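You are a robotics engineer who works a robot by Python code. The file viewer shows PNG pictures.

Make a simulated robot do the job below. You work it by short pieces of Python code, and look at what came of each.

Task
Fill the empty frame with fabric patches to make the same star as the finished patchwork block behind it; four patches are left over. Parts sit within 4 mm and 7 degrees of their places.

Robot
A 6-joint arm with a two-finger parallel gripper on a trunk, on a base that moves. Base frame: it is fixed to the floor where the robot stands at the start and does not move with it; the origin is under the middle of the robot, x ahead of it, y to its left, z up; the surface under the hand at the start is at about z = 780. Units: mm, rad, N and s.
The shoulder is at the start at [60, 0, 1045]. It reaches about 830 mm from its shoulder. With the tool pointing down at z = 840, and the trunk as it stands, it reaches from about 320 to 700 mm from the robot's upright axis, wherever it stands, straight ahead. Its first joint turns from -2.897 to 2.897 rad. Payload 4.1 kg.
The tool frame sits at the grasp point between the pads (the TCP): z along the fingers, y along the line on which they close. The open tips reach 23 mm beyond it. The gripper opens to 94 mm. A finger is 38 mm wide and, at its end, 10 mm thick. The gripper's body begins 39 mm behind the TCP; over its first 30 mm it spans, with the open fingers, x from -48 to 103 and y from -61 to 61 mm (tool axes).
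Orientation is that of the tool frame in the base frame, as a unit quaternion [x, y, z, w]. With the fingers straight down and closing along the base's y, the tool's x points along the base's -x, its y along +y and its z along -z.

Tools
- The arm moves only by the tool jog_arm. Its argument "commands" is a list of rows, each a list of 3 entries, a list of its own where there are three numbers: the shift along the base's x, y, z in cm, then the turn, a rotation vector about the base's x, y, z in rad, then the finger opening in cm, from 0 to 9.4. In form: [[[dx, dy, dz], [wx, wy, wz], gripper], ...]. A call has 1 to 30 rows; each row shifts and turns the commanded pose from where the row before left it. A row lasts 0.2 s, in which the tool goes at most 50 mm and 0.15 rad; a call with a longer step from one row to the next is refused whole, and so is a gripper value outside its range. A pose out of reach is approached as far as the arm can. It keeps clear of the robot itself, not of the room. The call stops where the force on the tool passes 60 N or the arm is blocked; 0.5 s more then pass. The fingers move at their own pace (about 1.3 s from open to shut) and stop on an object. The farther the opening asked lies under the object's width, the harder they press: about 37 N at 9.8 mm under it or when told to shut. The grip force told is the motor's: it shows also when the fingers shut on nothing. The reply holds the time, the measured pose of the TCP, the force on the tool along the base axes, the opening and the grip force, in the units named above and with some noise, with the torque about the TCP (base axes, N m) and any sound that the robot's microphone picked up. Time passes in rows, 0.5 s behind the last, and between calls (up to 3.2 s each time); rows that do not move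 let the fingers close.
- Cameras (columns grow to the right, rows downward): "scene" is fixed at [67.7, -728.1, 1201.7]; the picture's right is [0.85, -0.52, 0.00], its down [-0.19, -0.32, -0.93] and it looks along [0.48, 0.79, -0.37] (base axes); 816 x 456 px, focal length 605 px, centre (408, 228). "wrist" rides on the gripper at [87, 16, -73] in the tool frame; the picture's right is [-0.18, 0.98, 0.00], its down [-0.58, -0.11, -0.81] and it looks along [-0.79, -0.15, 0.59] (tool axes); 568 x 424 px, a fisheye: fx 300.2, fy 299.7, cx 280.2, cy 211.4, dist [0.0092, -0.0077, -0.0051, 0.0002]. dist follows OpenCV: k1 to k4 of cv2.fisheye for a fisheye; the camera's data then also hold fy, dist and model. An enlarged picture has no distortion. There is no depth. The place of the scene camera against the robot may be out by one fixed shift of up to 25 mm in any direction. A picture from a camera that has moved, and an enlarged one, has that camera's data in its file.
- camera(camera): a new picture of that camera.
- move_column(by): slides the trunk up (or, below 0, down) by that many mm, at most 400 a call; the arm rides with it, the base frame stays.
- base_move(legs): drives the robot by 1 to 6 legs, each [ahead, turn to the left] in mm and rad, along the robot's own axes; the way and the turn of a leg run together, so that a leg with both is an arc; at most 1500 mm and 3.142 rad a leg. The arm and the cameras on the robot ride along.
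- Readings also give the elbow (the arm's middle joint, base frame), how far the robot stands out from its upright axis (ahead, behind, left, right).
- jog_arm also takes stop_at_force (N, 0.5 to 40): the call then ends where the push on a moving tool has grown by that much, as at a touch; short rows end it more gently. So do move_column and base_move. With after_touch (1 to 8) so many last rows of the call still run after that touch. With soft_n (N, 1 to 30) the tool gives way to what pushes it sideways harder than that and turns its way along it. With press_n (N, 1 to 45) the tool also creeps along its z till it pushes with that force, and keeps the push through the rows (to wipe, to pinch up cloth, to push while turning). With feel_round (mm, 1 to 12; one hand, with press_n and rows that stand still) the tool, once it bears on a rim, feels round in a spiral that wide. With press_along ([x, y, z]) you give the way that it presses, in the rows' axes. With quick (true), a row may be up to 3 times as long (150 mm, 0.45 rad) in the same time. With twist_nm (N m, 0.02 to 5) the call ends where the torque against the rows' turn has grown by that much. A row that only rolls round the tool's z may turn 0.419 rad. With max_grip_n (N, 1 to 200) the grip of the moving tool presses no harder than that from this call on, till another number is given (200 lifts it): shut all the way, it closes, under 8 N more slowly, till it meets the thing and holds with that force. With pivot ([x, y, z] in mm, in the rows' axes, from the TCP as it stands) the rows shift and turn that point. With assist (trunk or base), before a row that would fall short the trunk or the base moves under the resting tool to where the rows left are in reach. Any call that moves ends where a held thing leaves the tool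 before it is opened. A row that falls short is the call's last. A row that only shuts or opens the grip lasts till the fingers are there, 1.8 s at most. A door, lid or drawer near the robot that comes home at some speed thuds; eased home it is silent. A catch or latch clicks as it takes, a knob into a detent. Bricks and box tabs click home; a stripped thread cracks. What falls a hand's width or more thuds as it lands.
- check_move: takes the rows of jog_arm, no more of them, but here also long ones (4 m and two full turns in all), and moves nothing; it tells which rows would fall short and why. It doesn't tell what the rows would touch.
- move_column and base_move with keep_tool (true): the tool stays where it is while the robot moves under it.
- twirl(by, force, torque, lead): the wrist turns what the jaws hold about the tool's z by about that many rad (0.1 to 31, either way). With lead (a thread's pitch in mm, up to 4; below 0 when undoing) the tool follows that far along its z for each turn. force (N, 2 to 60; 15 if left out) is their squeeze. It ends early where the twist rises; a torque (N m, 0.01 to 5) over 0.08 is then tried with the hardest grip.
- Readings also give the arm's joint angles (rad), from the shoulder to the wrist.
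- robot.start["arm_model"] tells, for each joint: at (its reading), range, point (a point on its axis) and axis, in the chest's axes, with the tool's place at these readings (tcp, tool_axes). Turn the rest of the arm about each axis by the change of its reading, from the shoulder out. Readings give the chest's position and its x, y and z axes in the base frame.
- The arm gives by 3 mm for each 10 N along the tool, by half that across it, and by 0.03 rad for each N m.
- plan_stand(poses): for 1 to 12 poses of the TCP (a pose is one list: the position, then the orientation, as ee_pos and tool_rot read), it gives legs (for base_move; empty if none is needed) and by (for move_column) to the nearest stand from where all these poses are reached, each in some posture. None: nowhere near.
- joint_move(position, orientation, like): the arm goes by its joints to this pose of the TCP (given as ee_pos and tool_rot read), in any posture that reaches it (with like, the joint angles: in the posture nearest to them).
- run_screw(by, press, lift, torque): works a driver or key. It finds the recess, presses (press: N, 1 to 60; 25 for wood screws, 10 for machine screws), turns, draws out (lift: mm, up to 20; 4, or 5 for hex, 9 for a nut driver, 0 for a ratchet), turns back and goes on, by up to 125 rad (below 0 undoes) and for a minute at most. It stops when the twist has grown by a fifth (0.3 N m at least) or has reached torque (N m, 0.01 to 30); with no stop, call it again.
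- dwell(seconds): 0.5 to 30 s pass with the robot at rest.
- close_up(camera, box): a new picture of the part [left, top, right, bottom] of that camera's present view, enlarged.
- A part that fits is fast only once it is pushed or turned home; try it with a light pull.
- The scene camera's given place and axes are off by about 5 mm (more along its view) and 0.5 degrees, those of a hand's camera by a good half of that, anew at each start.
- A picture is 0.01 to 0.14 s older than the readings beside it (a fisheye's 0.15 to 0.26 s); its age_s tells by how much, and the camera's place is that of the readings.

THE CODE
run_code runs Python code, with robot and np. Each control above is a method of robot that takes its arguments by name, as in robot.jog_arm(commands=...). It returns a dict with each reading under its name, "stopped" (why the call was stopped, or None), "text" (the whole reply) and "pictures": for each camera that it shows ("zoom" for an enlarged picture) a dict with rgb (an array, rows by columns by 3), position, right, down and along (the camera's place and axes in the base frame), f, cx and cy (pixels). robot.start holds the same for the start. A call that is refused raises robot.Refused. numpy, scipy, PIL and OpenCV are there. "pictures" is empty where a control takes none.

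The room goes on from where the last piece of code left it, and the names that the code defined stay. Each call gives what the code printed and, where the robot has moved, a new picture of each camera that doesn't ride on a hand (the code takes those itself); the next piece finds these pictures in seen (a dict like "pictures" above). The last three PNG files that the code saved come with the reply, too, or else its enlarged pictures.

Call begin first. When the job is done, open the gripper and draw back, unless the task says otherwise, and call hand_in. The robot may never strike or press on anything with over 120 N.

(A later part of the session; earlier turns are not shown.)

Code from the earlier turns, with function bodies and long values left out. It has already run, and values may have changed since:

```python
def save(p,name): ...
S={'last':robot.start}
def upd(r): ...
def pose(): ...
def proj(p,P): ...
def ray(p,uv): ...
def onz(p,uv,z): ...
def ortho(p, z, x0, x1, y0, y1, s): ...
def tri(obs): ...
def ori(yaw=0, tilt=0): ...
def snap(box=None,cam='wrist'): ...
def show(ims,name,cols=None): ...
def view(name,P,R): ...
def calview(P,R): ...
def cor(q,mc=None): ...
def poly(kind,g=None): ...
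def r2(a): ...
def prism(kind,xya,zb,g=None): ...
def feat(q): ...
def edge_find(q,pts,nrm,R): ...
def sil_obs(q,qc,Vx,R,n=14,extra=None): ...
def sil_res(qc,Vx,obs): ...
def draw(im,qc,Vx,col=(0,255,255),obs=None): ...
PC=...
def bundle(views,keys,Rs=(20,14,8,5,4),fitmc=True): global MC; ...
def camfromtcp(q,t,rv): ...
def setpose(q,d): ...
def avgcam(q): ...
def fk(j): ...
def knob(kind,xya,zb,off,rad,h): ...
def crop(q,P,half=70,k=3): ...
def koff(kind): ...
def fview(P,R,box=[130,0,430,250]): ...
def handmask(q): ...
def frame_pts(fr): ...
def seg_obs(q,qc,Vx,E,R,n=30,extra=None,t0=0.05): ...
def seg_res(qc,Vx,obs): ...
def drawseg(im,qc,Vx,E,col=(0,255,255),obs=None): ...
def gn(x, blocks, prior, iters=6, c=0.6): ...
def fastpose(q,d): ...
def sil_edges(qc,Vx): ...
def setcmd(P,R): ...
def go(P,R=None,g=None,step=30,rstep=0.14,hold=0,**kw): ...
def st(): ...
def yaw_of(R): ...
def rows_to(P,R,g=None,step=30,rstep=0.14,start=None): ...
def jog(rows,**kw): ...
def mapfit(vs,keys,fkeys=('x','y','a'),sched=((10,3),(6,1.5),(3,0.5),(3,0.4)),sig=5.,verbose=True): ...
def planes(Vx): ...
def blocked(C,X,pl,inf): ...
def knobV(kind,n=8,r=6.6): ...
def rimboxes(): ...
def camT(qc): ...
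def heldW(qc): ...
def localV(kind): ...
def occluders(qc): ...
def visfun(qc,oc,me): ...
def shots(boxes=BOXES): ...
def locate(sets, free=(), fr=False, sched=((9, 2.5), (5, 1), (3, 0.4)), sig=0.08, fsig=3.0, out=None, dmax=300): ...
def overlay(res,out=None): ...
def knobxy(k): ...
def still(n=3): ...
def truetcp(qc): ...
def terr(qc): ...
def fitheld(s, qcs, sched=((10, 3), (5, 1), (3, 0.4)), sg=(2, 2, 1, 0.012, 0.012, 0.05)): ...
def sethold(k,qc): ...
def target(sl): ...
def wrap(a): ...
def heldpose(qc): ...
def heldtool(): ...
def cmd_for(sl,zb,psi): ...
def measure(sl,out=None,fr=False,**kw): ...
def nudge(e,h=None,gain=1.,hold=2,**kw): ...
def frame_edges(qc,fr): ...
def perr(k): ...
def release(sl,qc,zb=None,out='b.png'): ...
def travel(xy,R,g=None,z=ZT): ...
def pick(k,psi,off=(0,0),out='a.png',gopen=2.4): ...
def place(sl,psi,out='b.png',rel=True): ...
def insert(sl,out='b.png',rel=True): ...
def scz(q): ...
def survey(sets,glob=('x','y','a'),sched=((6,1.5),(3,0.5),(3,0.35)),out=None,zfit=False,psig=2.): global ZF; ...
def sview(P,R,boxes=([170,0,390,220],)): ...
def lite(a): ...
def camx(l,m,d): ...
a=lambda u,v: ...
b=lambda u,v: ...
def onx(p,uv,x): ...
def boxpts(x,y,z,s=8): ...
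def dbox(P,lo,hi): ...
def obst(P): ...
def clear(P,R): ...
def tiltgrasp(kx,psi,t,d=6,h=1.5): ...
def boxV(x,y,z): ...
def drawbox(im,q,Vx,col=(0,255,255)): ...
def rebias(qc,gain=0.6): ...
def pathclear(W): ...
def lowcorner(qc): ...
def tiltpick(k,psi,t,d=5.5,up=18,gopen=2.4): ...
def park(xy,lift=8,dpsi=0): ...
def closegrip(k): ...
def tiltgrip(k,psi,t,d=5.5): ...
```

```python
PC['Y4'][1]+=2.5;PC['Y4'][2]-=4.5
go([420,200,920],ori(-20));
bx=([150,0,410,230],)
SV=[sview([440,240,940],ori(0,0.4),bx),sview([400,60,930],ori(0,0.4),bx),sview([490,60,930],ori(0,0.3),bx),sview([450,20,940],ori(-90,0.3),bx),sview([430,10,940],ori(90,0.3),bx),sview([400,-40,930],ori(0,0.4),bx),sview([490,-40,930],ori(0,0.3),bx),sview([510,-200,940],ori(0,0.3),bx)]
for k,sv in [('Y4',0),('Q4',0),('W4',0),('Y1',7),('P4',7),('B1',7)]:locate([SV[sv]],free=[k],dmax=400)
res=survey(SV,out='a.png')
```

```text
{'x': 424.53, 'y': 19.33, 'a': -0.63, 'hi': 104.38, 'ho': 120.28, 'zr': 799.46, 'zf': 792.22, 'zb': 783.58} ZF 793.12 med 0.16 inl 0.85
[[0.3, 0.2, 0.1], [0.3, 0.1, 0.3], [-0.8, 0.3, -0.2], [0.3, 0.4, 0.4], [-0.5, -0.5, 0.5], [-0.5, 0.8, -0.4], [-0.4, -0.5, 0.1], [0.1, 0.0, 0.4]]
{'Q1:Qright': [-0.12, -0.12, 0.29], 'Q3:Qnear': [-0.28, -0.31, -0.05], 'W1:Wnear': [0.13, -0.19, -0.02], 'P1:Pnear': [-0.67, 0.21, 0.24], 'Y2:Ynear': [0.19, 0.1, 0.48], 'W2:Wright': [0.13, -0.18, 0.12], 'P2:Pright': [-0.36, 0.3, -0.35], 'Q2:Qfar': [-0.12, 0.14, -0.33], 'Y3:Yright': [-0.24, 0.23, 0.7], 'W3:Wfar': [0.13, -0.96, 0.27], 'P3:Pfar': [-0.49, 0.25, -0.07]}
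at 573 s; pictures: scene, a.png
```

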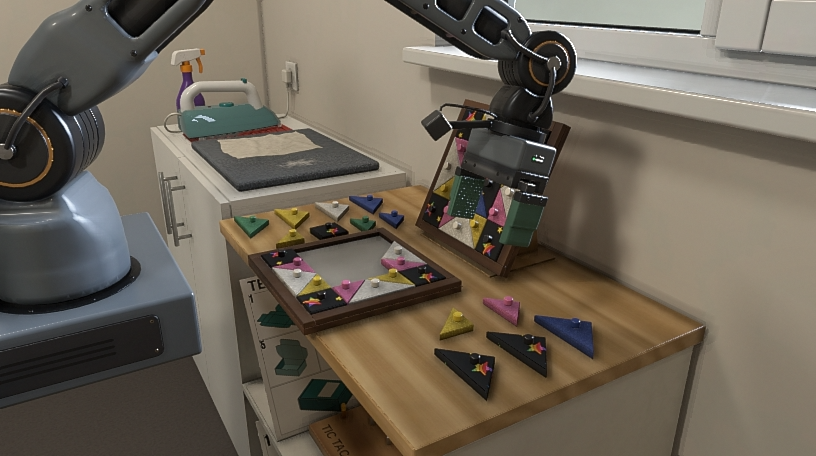

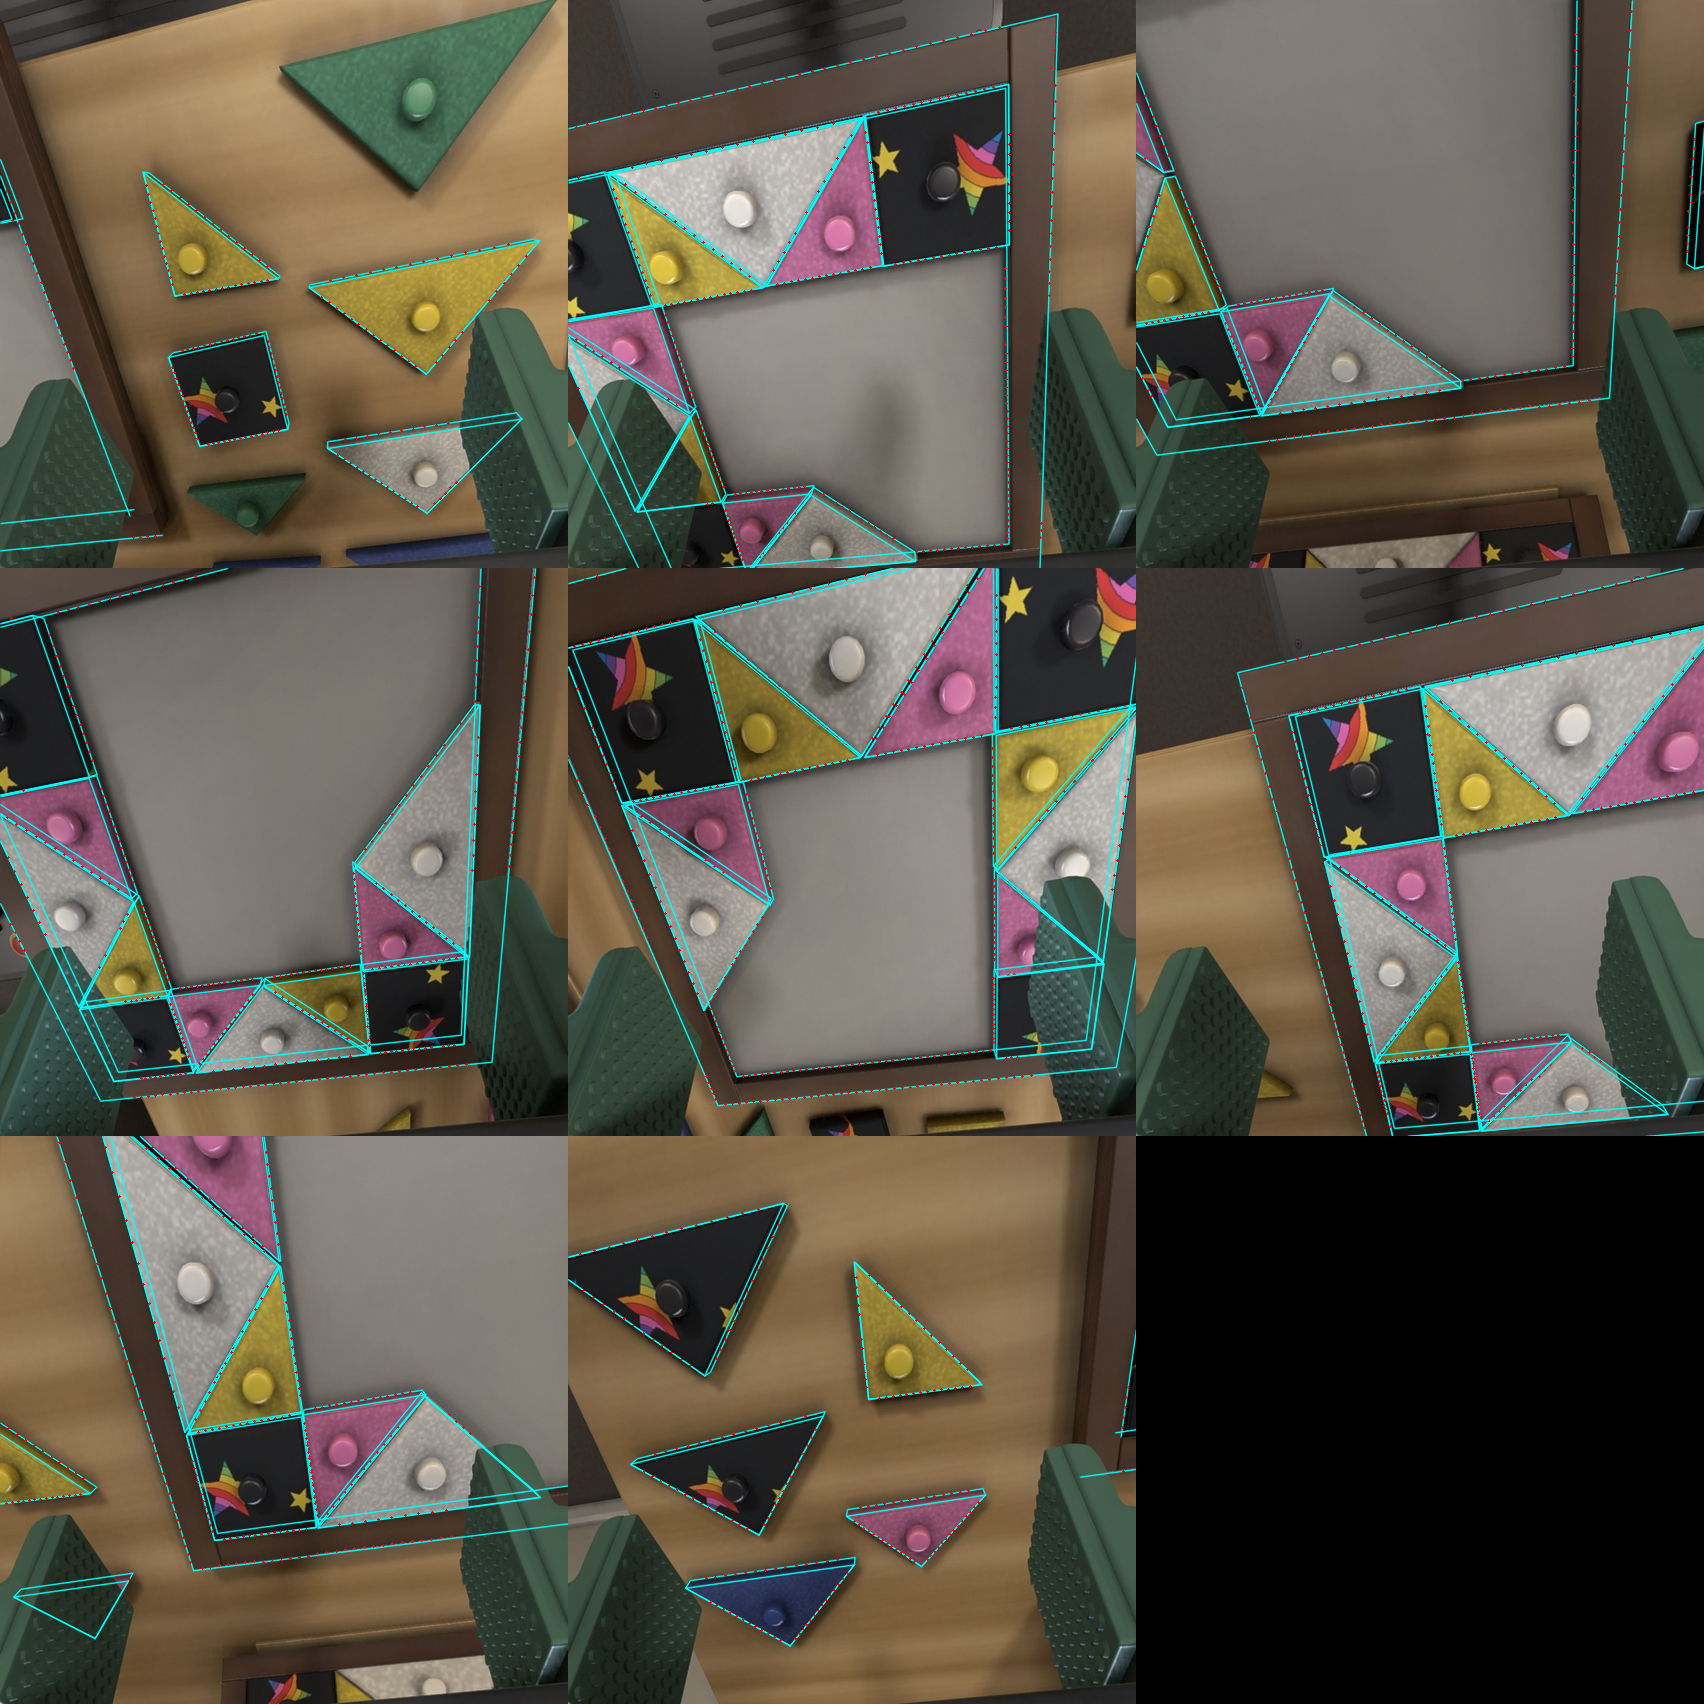

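```python
go([480,-150,930],ori(0))
pick('Q4',-50);res=place('Qleft',35);rebias(res[0][0],0.5)
pick('W4',0);res=place('Wleft',-90);rebias(res[0][0],0.5)
```

```text
pick Q4 [468.4 197.6   3.6] {'n': 595, 'med': 0.15, 'inl': 0.98, 'd': [[-0.15, 0.23, -0.22]], 'sd': [0.16, 0.1, 0.08]} [-1.94  0.59  1.14]
  grip 10.6 24.4 z 817.8 {'n': 377, 'med': 0.12, 'inl': 0.93, 'd': [[-0.6, -0.19, -0.17]], 'sd': [0.17, 0.14, 0.08]}
  held {'dx': [0.07, -0.09, -0.01], 'da': [0.12, -0.25, 0.02], 'sd': [0.03, 0.11, 0.12, 0.34, 0.26, 0.1], 'n': 120, 'med': 0.06, 'inl': 0.97} [-0.53 -0.   35.74]
  err xy [0.49 1.92] h 15.9 yaw -0.33 tilt [0.18 0.  ] | n 357 0.19 0.88 [0.32, 0.68, 0.63] [0.11, 0.09, 0.06] F [0.9, -0.6, 0.5]
  err xy [ 0.29 -0.08] h 13.81 yaw 0.25 tilt [ 0.2  -0.08] | n 343 0.2 0.83 [-0.36, 0.4, 0.17] [0.1, 0.1, 0.06] F [-1.8, 0.1, -0.1]
  err xy [-0.18 -1.1 ] h 6.84 yaw 0.2 tilt [ 0.25 -0.04] | n 363 0.21 0.8 [0.34, 0.58, -0.39] [0.1, 0.09, 0.06] F [-0.4, -0.1, 0.1]
  err xy [-0.26  0.28] h 2.1 yaw 0.18 tilt [ 0.19 -0.08] | n 333 0.19 0.78 [0.43, -0.08, 0.05] [0.1, 0.1, 0.06] F [-0.2, -0.2, -0.8]
  err xy [-0.44  0.29] h 0.26 yaw 0.17 tilt [ 0.2  -0.06] | n 325 0.19 0.77 [-0.1, 0.18, 0.53] [0.1, 0.1, 0.06] F [-0.1, -0.8, 0.3]
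  placed Q4 Qleft [-0.58  0.16 -0.27] {'n': 562, 'med': 0.21, 'inl': 0.83, 'd': [[0.03, 0.18, 1.18]], 'sd': [0.13, 0.1, 0.06]}
pick W4 [522.  295.4   1.8] {'n': 349, 'med': 0.16, 'inl': 0.95, 'd': [[-0.23, 0.85, 0.27]], 'sd': [0.19, 0.18, 0.08]} [ 0.21  1.18 -0.7 ]
  grip 10.6 23.0 z 817.6 {'n': 327, 'med': 0.15, 'inl': 0.93, 'd': [[-0.23, -0.63, -0.19]], 'sd': [0.18, 0.17, 0.06]}
  held {'dx': [-0.6, 0.12, 0.29], 'da': [-0.89, 0.11, -0.72], 'sd': [0.08, 0.08, 0.09, 0.38, 0.25, 0.24], 'n': 132, 'med': 0.17, 'inl': 0.95} [ 0.28 -0.   35.69]
  err xy [0.43 0.61] h 15.19 yaw 0.11 tilt [ 0.46 -0.22] | n 425 0.16 0.91 [-0.07, -0.2, 0.51] [0.14, 0.06, 0.09] F [-0.2, -0.5, -0.6]
  err xy [-0.22 -0.17] h 13.73 yaw 0.12 tilt [ 0.45 -0.23] | n 419 0.16 0.91 [-1.04, -0.7, 1.31] [0.14, 0.06, 0.09] F [-0.3, -0.6, 0.4]
  err xy [-0.26  0.57] h 6.33 yaw 0.1 tilt [ 0.45 -0.26] | n 333 0.21 0.91 [-0.05, -1.13, -0.69] [0.14, 0.1, 0.08] F [-0.3, -1.0, -0.2]
  err xy [0.06 0.33] h 1.93 yaw 0.03 tilt [ 0.41 -0.23] | n 314 0.23 0.91 [-0.17, 0.4, 0.07] [0.14, 0.1, 0.08] F [0.7, -0.5, -0.5]
  err xy [0.01 0.34] h 0.59 yaw 0.11 tilt [ 0.42 -0.25] | n 303 0.22 0.91 [-0.3, 0.18, 0.21] [0.14, 0.1, 0.08] F [1.0, 0.1, 1.9]
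  placed W4 Wleft [0.1  0.08 0.13] {'n': 638, 'med': 0.17, 'inl': 0.84, 'd': [[-1.02, -0.35, -0.46]], 'sd': [0.15, 0.08, 0.1]}
at 616 s; pictures: scene, a.png, b.png, c.png
```

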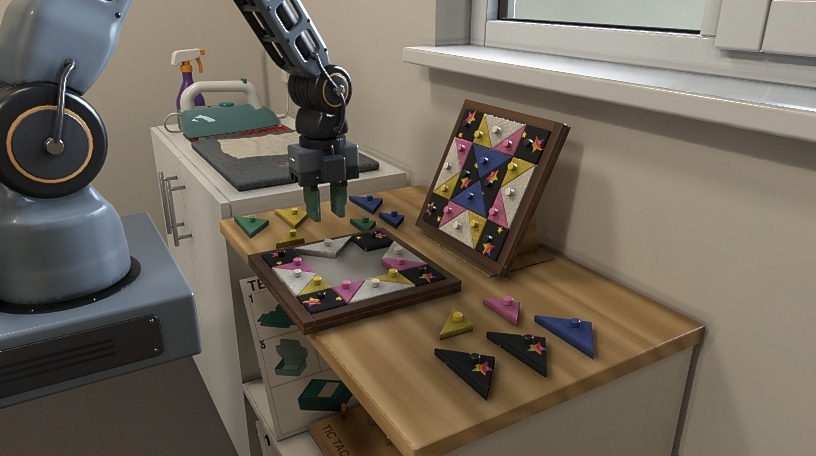

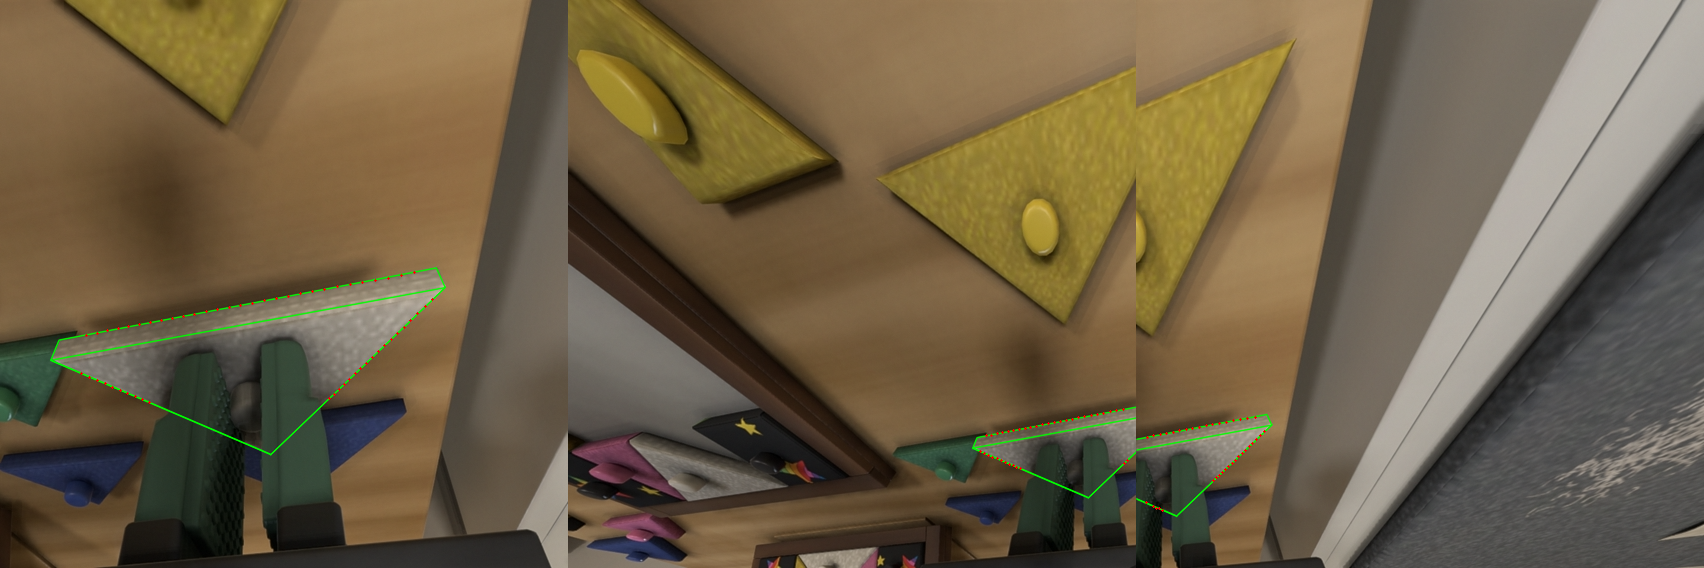

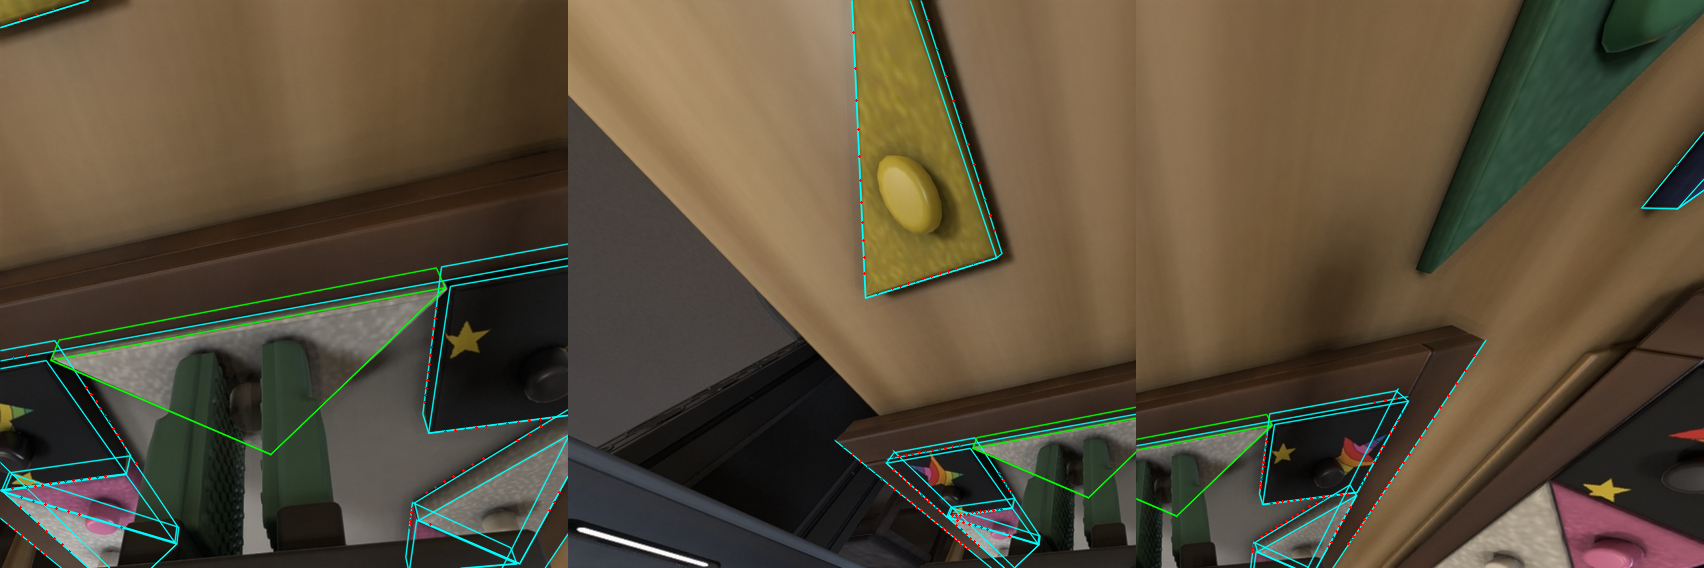

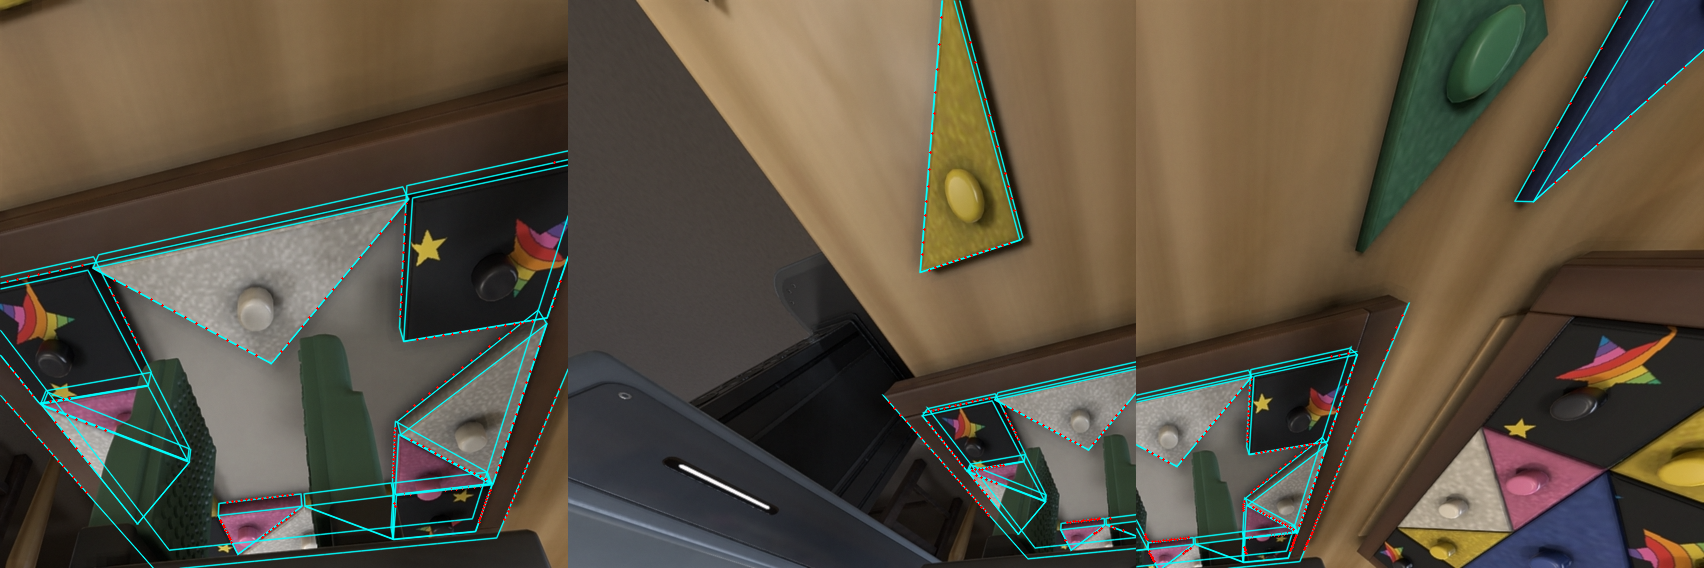

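```python
pick('Y4',-91);res=place('Yfar',90);rebias(res[0][0],0.5)
pick('P4',10);res=place('Pleft',-35);rebias(res[0][0],0.5)
pick('Y1',0);res=place('Yleft',-87);rebias(res[0][0],0.5)
```

```text
pick Y4 [399.4 200.  -45.8] {'n': 294, 'med': 0.15, 'inl': 0.97, 'd': [[-0.49, 1.09, -0.15]], 'sd': [0.2, 0.19, 0.17]} [1.68 0.39 0.42]
  grip 11.1 22.7 z 817.5 {'n': 114, 'med': 0.16, 'inl': 0.99, 'd': [[0.32, 0.7, 0.23]], 'sd': [0.24, 0.25, 0.19]}
  held {'dx': [0.16, 0.09, 0.01], 'da': [0.03, -0.04, 0.08], 'sd': [0.06, 0.1, 0.12, 0.42, 0.43, 0.15], 'n': 96, 'med': 0.08, 'inl': 1.0} [ 0.03  0.05 36.8 ]
  err xy [ 0.4  -0.68] h 15.4 yaw -0.25 tilt [-0.05  0.04] | n 519 0.21 0.84 [-0.9, -0.05, 0.71] [0.08, 0.07, 0.05] F [0.4, -0.2, 0.1]
  err xy [ 0.46 -0.59] h 14.28 yaw 0.3 tilt [-0.05  0.05] | n 505 0.21 0.85 [-0.54, -0.91, 0.16] [0.08, 0.07, 0.05] F [-0.2, 0.7, -0.4]
  err xy [-0.46  0.07] h 14.28 yaw 0.25 tilt [-0.08  0.07] | n 506 0.21 0.84 [-0.71, -0.4, 0.47] [0.08, 0.07, 0.05] F [-0.1, -0.2, -0.5]
  err xy [ 0.74 -0.27] h 7.12 yaw -0.24 tilt [-0.14  0.06] | n 459 0.21 0.81 [0.08, -0.2, 0.36] [0.08, 0.08, 0.05] F [-0.4, 0.4, 0.3]
  err xy [ 0.4  -0.19] h 1.39 yaw -0.25 tilt [-0.08  0.08] | n 450 0.19 0.8 [0.55, -0.23, -0.16] [0.07, 0.07, 0.05] F [-0.2, 0.6, 0.1]
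  err xy [ 0.32 -0.03] h 1.04 yaw 0.29 tilt [-0.09  0.1 ] | n 454 0.2 0.8 [0.28, -0.13, 0.17] [0.07, 0.07, 0.05] F [0.5, -0.3, -0.2]
  err xy [-0.37  0.37] h 0.33 yaw 0.26 tilt [-0.07  0.1 ] | n 460 0.2 0.77 [-0.25, 0.37, -0.52] [0.07, 0.07, 0.05] F [-0.6, 1.0, 1.7]
  placed Y4 Yfar [-0.1   1.04  0.07] {'n': 657, 'med': 0.19, 'inl': 0.9, 'd': [[0.63, -0.47, 0.18]], 'sd': [0.09, 0.09, 0.06]}
pick P4 [ 561.4 -180.7    0.2] {'n': 402, 'med': 0.15, 'inl': 0.96, 'd': [[0.58, -0.2, -0.51]], 'sd': [0.14, 0.14, 0.08]} [-0.47 -1.83  1.08]
  grip 10.7 22.2 z 817.6 {'n': 319, 'med': 0.1, 'inl': 0.97, 'd': [[0.13, 0.29, -0.16]], 'sd': [0.12, 0.12, 0.06]}
  held {'dx': [-0.15, -0.17, 0.13], 'da': [-0.03, 0.51, -0.03], 'sd': [0.08, 0.06, 0.1, 0.45, 0.34, 0.31], 'n': 124, 'med': 0.08, 'inl': 1.0} [ 0.87 -0.   36.13]
  err xy [-0.23  0.79] h 15.47 yaw 0.22 tilt [ 0.31 -0.34] | n 539 0.23 0.83 [-0.14, 0.25, -0.51] [0.1, 0.06, 0.05] F [-0.5, 0.7, -0.2]
  err xy [ 0.12 -0.48] h 14.65 yaw -0.27 tilt [ 0.3  -0.38] | n 537 0.24 0.8 [0.41, -0.67, 0.54] [0.1, 0.06, 0.05] F [-0.1, 0.3, 0.0]
  err xy [-0.13  0.28] h 6.46 yaw -0.31 tilt [ 0.33 -0.36] | n 485 0.26 0.77 [-0.81, 0.08, 0.1] [0.11, 0.06, 0.05] F [-0.2, 0.2, -1.0]
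  err xy [ 0.6 -0.1] h 1.08 yaw 0.18 tilt [ 0.35 -0.32] | n 474 0.24 0.75 [-0.55, -0.49, -0.8] [0.1, 0.06, 0.05] F [-0.3, 0.0, 0.4]
  err xy [-0.41 -0.2 ] h 1.09 yaw 0.21 tilt [ 0.27 -0.33] | n 451 0.25 0.75 [-0.76, -0.29, 0.3] [0.11, 0.05, 0.05] F [-0.5, 0.2, 0.1]
  err xy [-0.24 -0.26] h 0.92 yaw 0.21 tilt [ 0.31 -0.32] | n 449 0.25 0.74 [-0.52, -0.35, 0.22] [0.11, 0.06, 0.06] F [0.1, -0.1, -0.5]
STOPPED stopped in row 3: the force on the tool changed by as much as was asked; the commanded pos
  err xy [-0.25 -0.36] h 0.32 yaw 0.2 tilt [ 0.32 -0.31] | n 446 0.26 0.76 [-0.12, 0.17, 0.31] [0.11, 0.05, 0.06] F [-0.1, -0.4, 0.7]
  placed P4 Pleft [ 0.06 -0.15  0.48] {'n': 660, 'med': 0.16, 'inl': 0.85, 'd': [[-0.54, 0.17, -0.52]], 'sd': [0.12, 0.07, 0.07]}
pick Y1 [ 479.2 -178.2  -48. ] {'n': 378, 'med': 0.2, 'inl': 0.91, 'd': [[-0.73, -0.47, -0.14]], 'sd': [0.14, 0.14, 0.1]} [ 0.77 -0.72 -0.15]
  grip 10.6 22.2 z 817.4 {'n': 315, 'med': 0.25, 'inl': 0.81, 'd': [[0.14, -0.5, -0.66]], 'sd': [0.14, 0.17, 0.11]}
  held {'dx': [0.0, 0.04, 0.04], 'da': [0.4, -0.07, 0.38], 'sd': [0.1, 0.06, 0.11, 0.26, 0.4, 0.17], 'n': 105, 'med': 0.13, 'inl': 0.94} [-0.59  0.21 35.26]
  err xy [0.17 0.56] h 14.63 yaw 0.18 tilt [-0.36 -0.17] | n 448 0.18 0.85 [-0.82, 0.68, -0.09] [0.13, 0.07, 0.07] F [-0.6, 0.1, 0.8]
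  err xy [-0.44 -0.22] h 13.66 yaw 0.17 tilt [-0.37 -0.17] | n 439 0.17 0.86 [-0.44, 0.3, -1.1] [0.13, 0.06, 0.07] F [-0.4, 1.2, -1.2]
  err xy [-0.17  0.11] h 7.45 yaw -0.33 tilt [-0.32 -0.26] | n 347 0.14 0.87 [0.17, 0.16, 0.11] [0.14, 0.06, 0.08] F [0.0, 0.7, 0.2]
  err xy [0.37 1.21] h 1.84 yaw 0.22 tilt [-0.31 -0.2 ] | n 341 0.13 0.82 [0.18, 0.87, -0.19] [0.14, 0.06, 0.08] F [0.2, 0.2, -0.3]
  err xy [-0.27  0.04] h 0.77 yaw 0.16 tilt [-0.27 -0.22] | n 333 0.13 0.83 [-0.17, -0.29, -0.41] [0.14, 0.06, 0.08] F [0.3, 0.8, -1.0]
  placed Y1 Yleft [-0.57 -0.13  0.06] {'n': 760, 'med': 0.17, 'inl': 0.85, 'd': [[0.06, 0.04, 0.06]], 'sd': [0.14, 0.08, 0.08]}
at 684 s; pictures: scene, a.png, b.png, c.png
```

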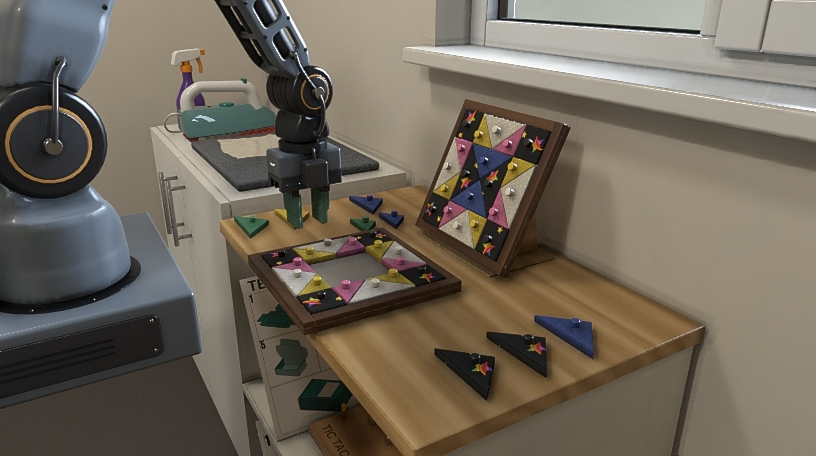

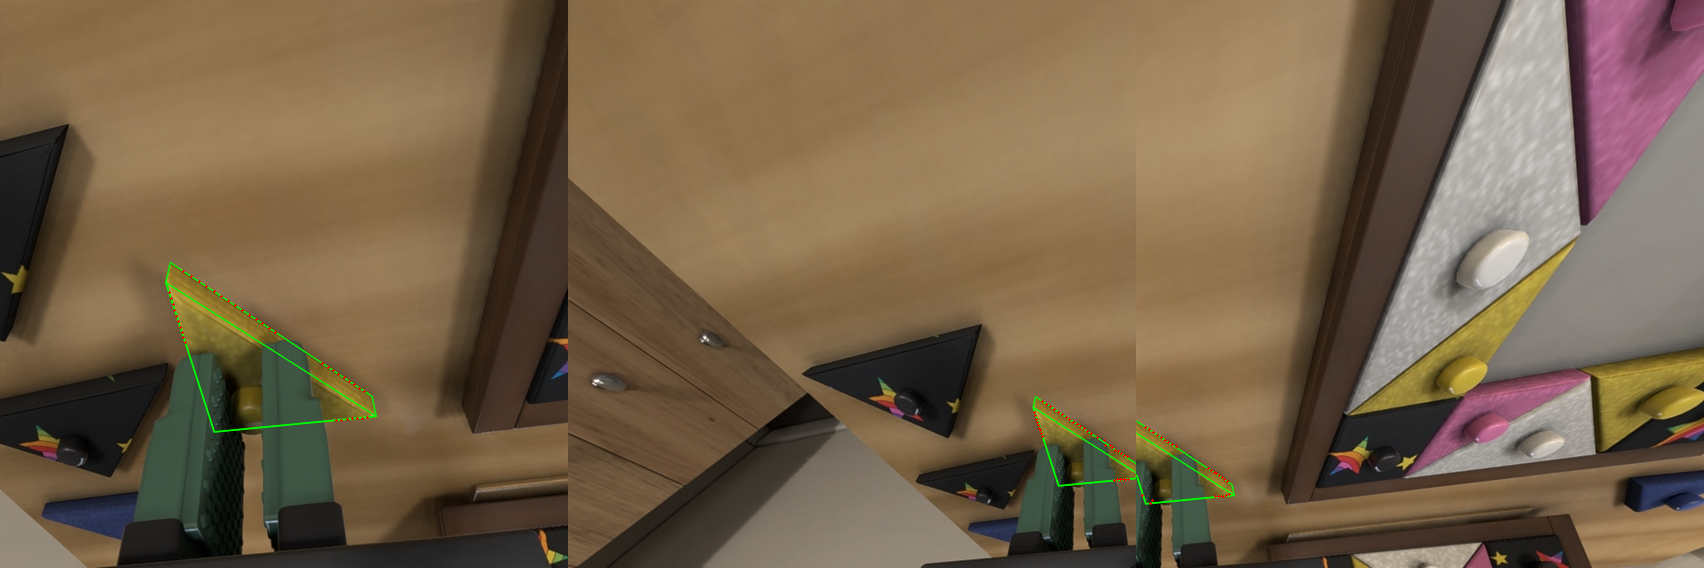

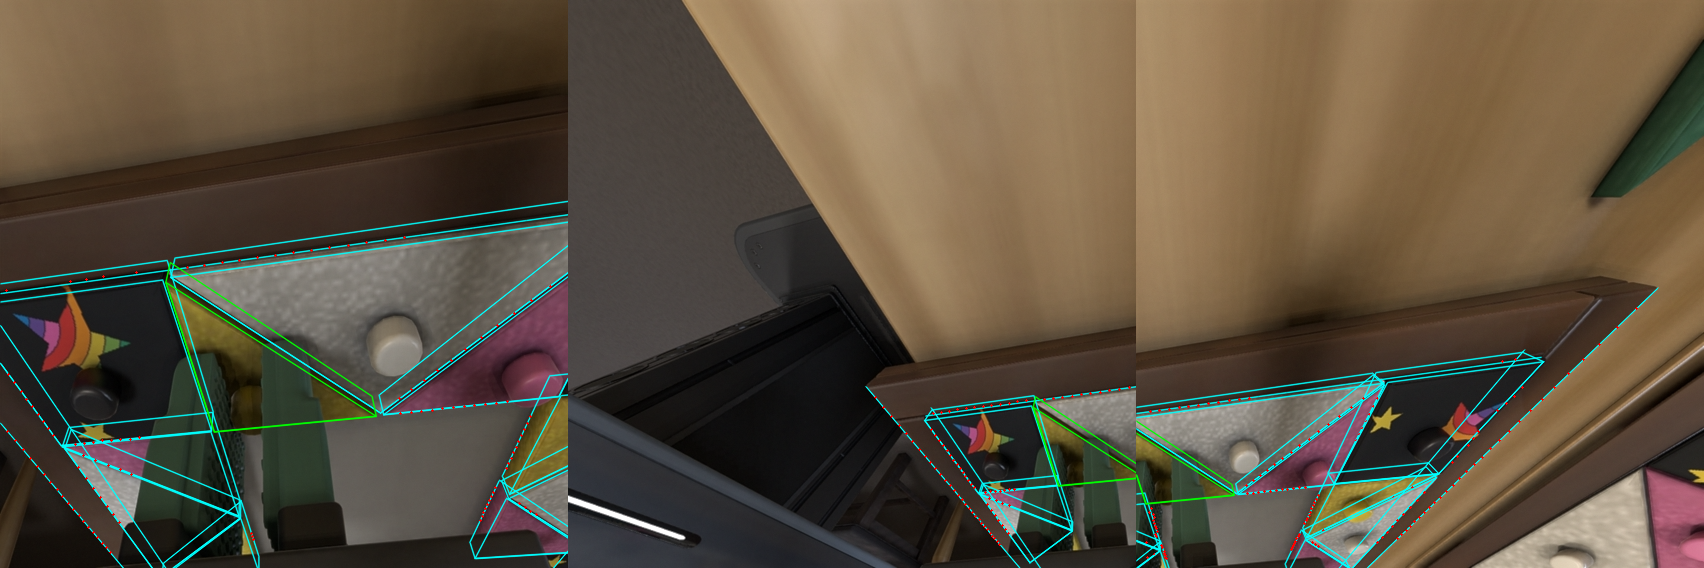

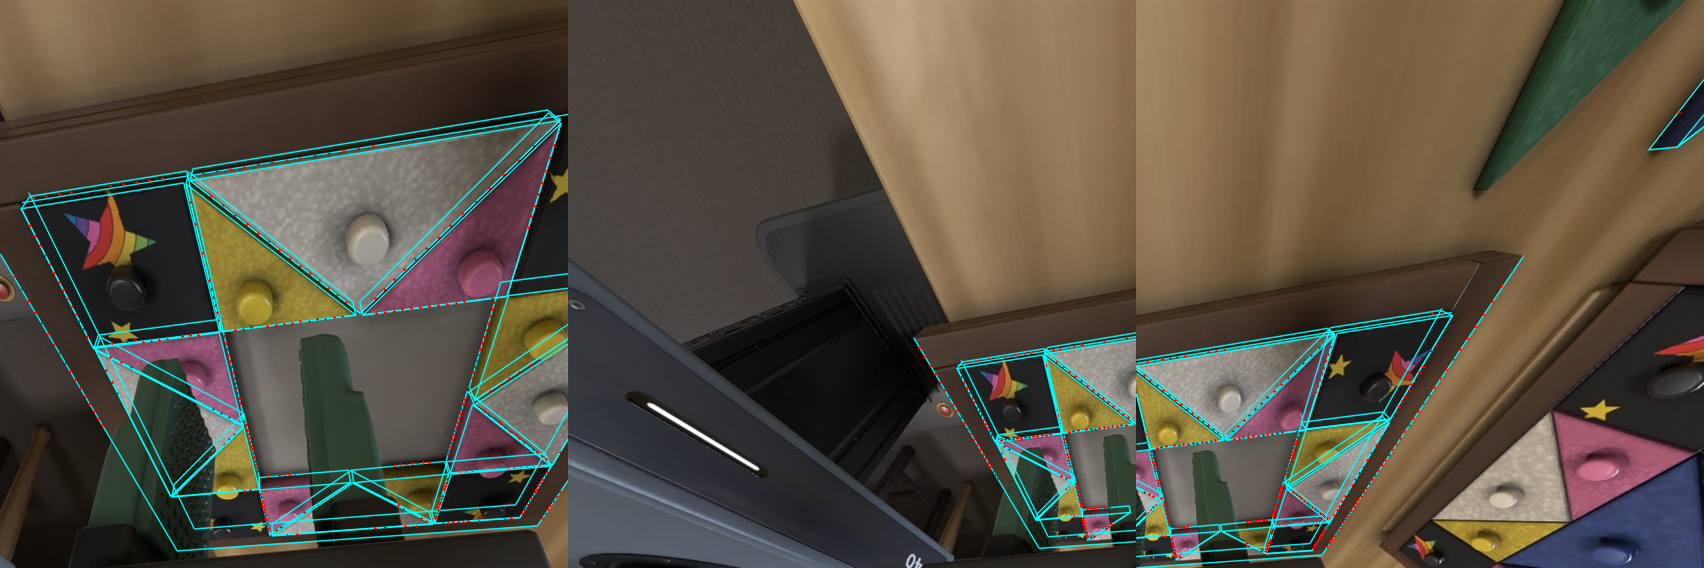

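```python
def ringsurvey(out='d.png'):
    P=S['cmd'][0];go([P[0],P[1],920])
    SV=[sview([410,20,935],ori(0,0.4),bx),sview([470,20,935],ori(0,0.35),bx),sview([430,40,940],ori(-90,0.35),bx),sview([430,0,940],ori(90,0.35),bx)]
    r=survey(SV,out=out);go([430,0,920],ori(0),g=3.0);return r
res=ringsurvey()
pick('B2',90);res=place('Cfar',-90);rebias(res[0][0],0.5)
pick('K1',-20);res=place('Cright',70);rebias(res[0][0],0.5)
```

```text
{'x': 424.78, 'y': 19.3, 'a': -0.57, 'hi': 104.38, 'ho': 120.28, 'zr': 799.46, 'zf': 792.22, 'zb': 783.58} ZF 793.12 med 0.13 inl 0.88
[[-0.1, 0.7, 1.0], [-0.2, 0.2, -0.0], [0.5, 0.2, -0.4], [-0.8, -1.0, -0.2]]
{'Q1:Qright': [-0.08, -0.0, 0.25], 'Q3:Qnear': [-0.14, 0.23, 0.03], 'W1:Wnear': [0.23, -0.15, -0.05], 'P1:Pnear': [-0.58, 0.26, 0.22], 'Y2:Ynear': [0.19, 0.13, 0.46], 'W2:Wright': [0.09, -0.22, 0.06], 'P2:Pright': [-0.42, 0.36, -0.39], 'Q2:Qfar': [-0.19, -0.08, 0.09], 'Y3:Yright': [-0.23, 0.07, 0.6], 'W3:Wfar': [0.2, -0.11, 0.02], 'P3:Pfar': [-0.42, 0.23, -0.13], 'Q4:Qleft': [0.08, 0.08, 0.29], 'W4:Wleft': [0.17, 0.06, 0.03], 'Y4:Yfar': [0.09, -0.05, 0.24], 'P4:Pleft': [0.09, -0.48, 0.35], 'Y1:Yleft': [-0.42, -0.5, 0.04]}
pick B2 [598.9 297.8   1.6] {'n': 165, 'med': 0.11, 'inl': 0.99, 'd': [[-0.32, 0.87, 0.46]], 'sd': [0.25, 0.24, 0.14]} [ 0.18  1.79 -2.09]
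  grip 10.9 23.0 z 815.3 {'n': 143, 'med': 0.11, 'inl': 0.97, 'd': [[-0.17, 0.02, -0.5]], 'sd': [0.24, 0.23, 0.18]}
  held {'dx': [0.07, 0.2, -0.05], 'da': [-0.23, -0.05, -0.05], 'sd': [0.06, 0.08, 0.11, 0.24, 0.32, 0.05], 'n': 157, 'med': 0.15, 'inl': 0.99} [ 0.4  -0.07 34.13]
  err xy [2.22 3.07] h 13.81 yaw 0.3 tilt [-0.39  0.01] | n 688 0.26 0.86 [1.11, -0.03, 0.81] [0.07, 0.06, 0.04] F [0.0, -0.8, 0.2]
  err xy [0.27 1.46] h 13.79 yaw -0.05 tilt [-0.11 -0.17] | n 694 0.26 0.84 [0.54, -0.73, -0.0] [0.07, 0.06, 0.04] F [0.3, 0.8, -0.8]
  err xy [ 0.25 -0.02] h 14.29 yaw 0.06 tilt [-0.16 -0.16] | n 696 0.29 0.82 [-0.22, 0.72, 0.52] [0.07, 0.06, 0.04] F [0.4, -0.1, -0.3]
  err xy [ 0.11 -0.65] h 6.86 yaw 0.09 tilt [-0.16 -0.11] | n 613 0.25 0.82 [0.58, 0.04, -0.54] [0.07, 0.06, 0.04] F [0.0, 0.7, -0.2]
  err xy [ 0.3  -0.58] h 1.48 yaw 0.1 tilt [-0.17 -0.1 ] | n 594 0.23 0.79 [-0.12, 0.52, 0.38] [0.07, 0.06, 0.04] F [0.2, 0.2, 0.1]
  err xy [ 0.27 -0.5 ] h 0.25 yaw 0.1 tilt [-0.16 -0.15] | n 578 0.25 0.77 [-0.07, 0.27, 0.12] [0.07, 0.06, 0.04] F [0.0, -0.2, -0.1]
  err xy [-0.01  1.04] h 1.27 yaw -0.01 tilt [-0.19 -0.17] | n 604 0.25 0.81 [0.45, -0.91, -0.58] [0.07, 0.06, 0.04] F [0.5, -0.5, 0.2]
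  err xy [ 0.31 -0.46] h 1.06 yaw 0.1 tilt [-0.17 -0.12] | n 575 0.22 0.79 [0.5, 0.55, -0.21] [0.07, 0.06, 0.04] F [-0.6, -0.8, -0.2]
  err xy [ 0.21 -0.27] h 0.19 yaw 0.02 tilt [-0.12 -0.18] | n 583 0.26 0.8 [0.62, -0.18, 0.33] [0.07, 0.06, 0.04] F [-1.1, -0.3, 0.5]
  placed B2 Cfar [ 0.38  0.02 -0.36] {'n': 973, 'med': 0.19, 'inl': 0.87, 'd': [[0.37, -1.08, -0.67]], 'sd': [0.08, 0.07, 0.05]}
pick K1 [ 439.  -267.9   -0.1] {'n': 189, 'med': 0.14, 'inl': 0.98, 'd': [[0.43, 0.12, 0.42]], 'sd': [0.26, 0.29, 0.16]} [-0.07  0.43 -2.24]
  grip 10.7 22.2 z 815.2 {'n': 118, 'med': 0.08, 'inl': 0.96, 'd': [[0.18, -0.13, 0.2]], 'sd': [0.3, 0.29, 0.15]}
  held {'dx': [0.02, -0.05, -0.02], 'da': [0.06, 0.15, 0.03], 'sd': [0.08, 0.05, 0.11, 0.26, 0.34, 0.14], 'n': 133, 'med': 0.07, 'inl': 0.94} [ 0.3  -0.27 34.17]
  err xy [ 0.93 -0.96] h 12.69 yaw 0.26 tilt [-0.04  0.13] | n 594 0.18 0.78 [0.81, -0.07, -0.85] [0.07, 0.06, 0.06] F [-0.4, 0.0, -0.3]
  err xy [-0.1  -0.36] h 14.03 yaw 0.26 tilt [-0.05  0.16] | n 670 0.17 0.81 [0.21, -0.21, -0.43] [0.07, 0.06, 0.06] F [-0.3, -0.4, -0.2]
  err xy [0.11 0.93] h 8.07 yaw -0.27 tilt [0.02 0.12] | n 650 0.18 0.84 [0.72, -0.61, -0.28] [0.07, 0.06, 0.05] F [0.1, 0.5, -0.2]
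  err xy [-0.53  0.1 ] h 1.01 yaw -0.28 tilt [0.02 0.06] | n 523 0.16 0.83 [0.45, -0.25, -0.36] [0.07, 0.06, 0.06] F [-0.9, -0.2, -0.7]
  err xy [-0.46  0.16] h 0.84 yaw 0.24 tilt [0.01 0.1 ] | n 515 0.17 0.81 [0.28, -0.71, -0.14] [0.07, 0.06, 0.06] F [0.1, 0.0, -0.4]
  err xy [ 0.45 -0.36] h 0.7 yaw 0.21 tilt [0.  0.1] | n 522 0.21 0.79 [-0.66, -0.09, -0.09] [0.07, 0.06, 0.06] F [-0.4, -0.5, 0.1]
  err xy [ 0.38 -0.31] h 0.73 yaw 0.22 tilt [0.  0.1] | n 514 0.21 0.8 [-0.61, -0.11, -0.06] [0.07, 0.06, 0.06] F [0.0, 0.5, 0.1]
  err xy [0.76 0.22] h 1.12 yaw -0.31 tilt [-0.01  0.09] | n 532 0.22 0.8 [0.42, -0.11, -0.3] [0.07, 0.06, 0.06] F [-0.3, -0.4, -0.1]
  err xy [0.57 0.23] h 0.09 yaw -0.3 tilt [0.   0.12] | n 518 0.23 0.8 [-0.25, -0.05, 0.06] [0.07, 0.06, 0.06] F [0.0, 0.4, 0.9]
  placed K1 Cright [-0.12  0.94 -0.22] {'n': 999, 'med': 0.17, 'inl': 0.87, 'd': [[0.26, 0.2, -0.26]], 'sd': [0.09, 0.06, 0.06]}
at 754 s; pictures: scene, a.png, b.png, c.png
```

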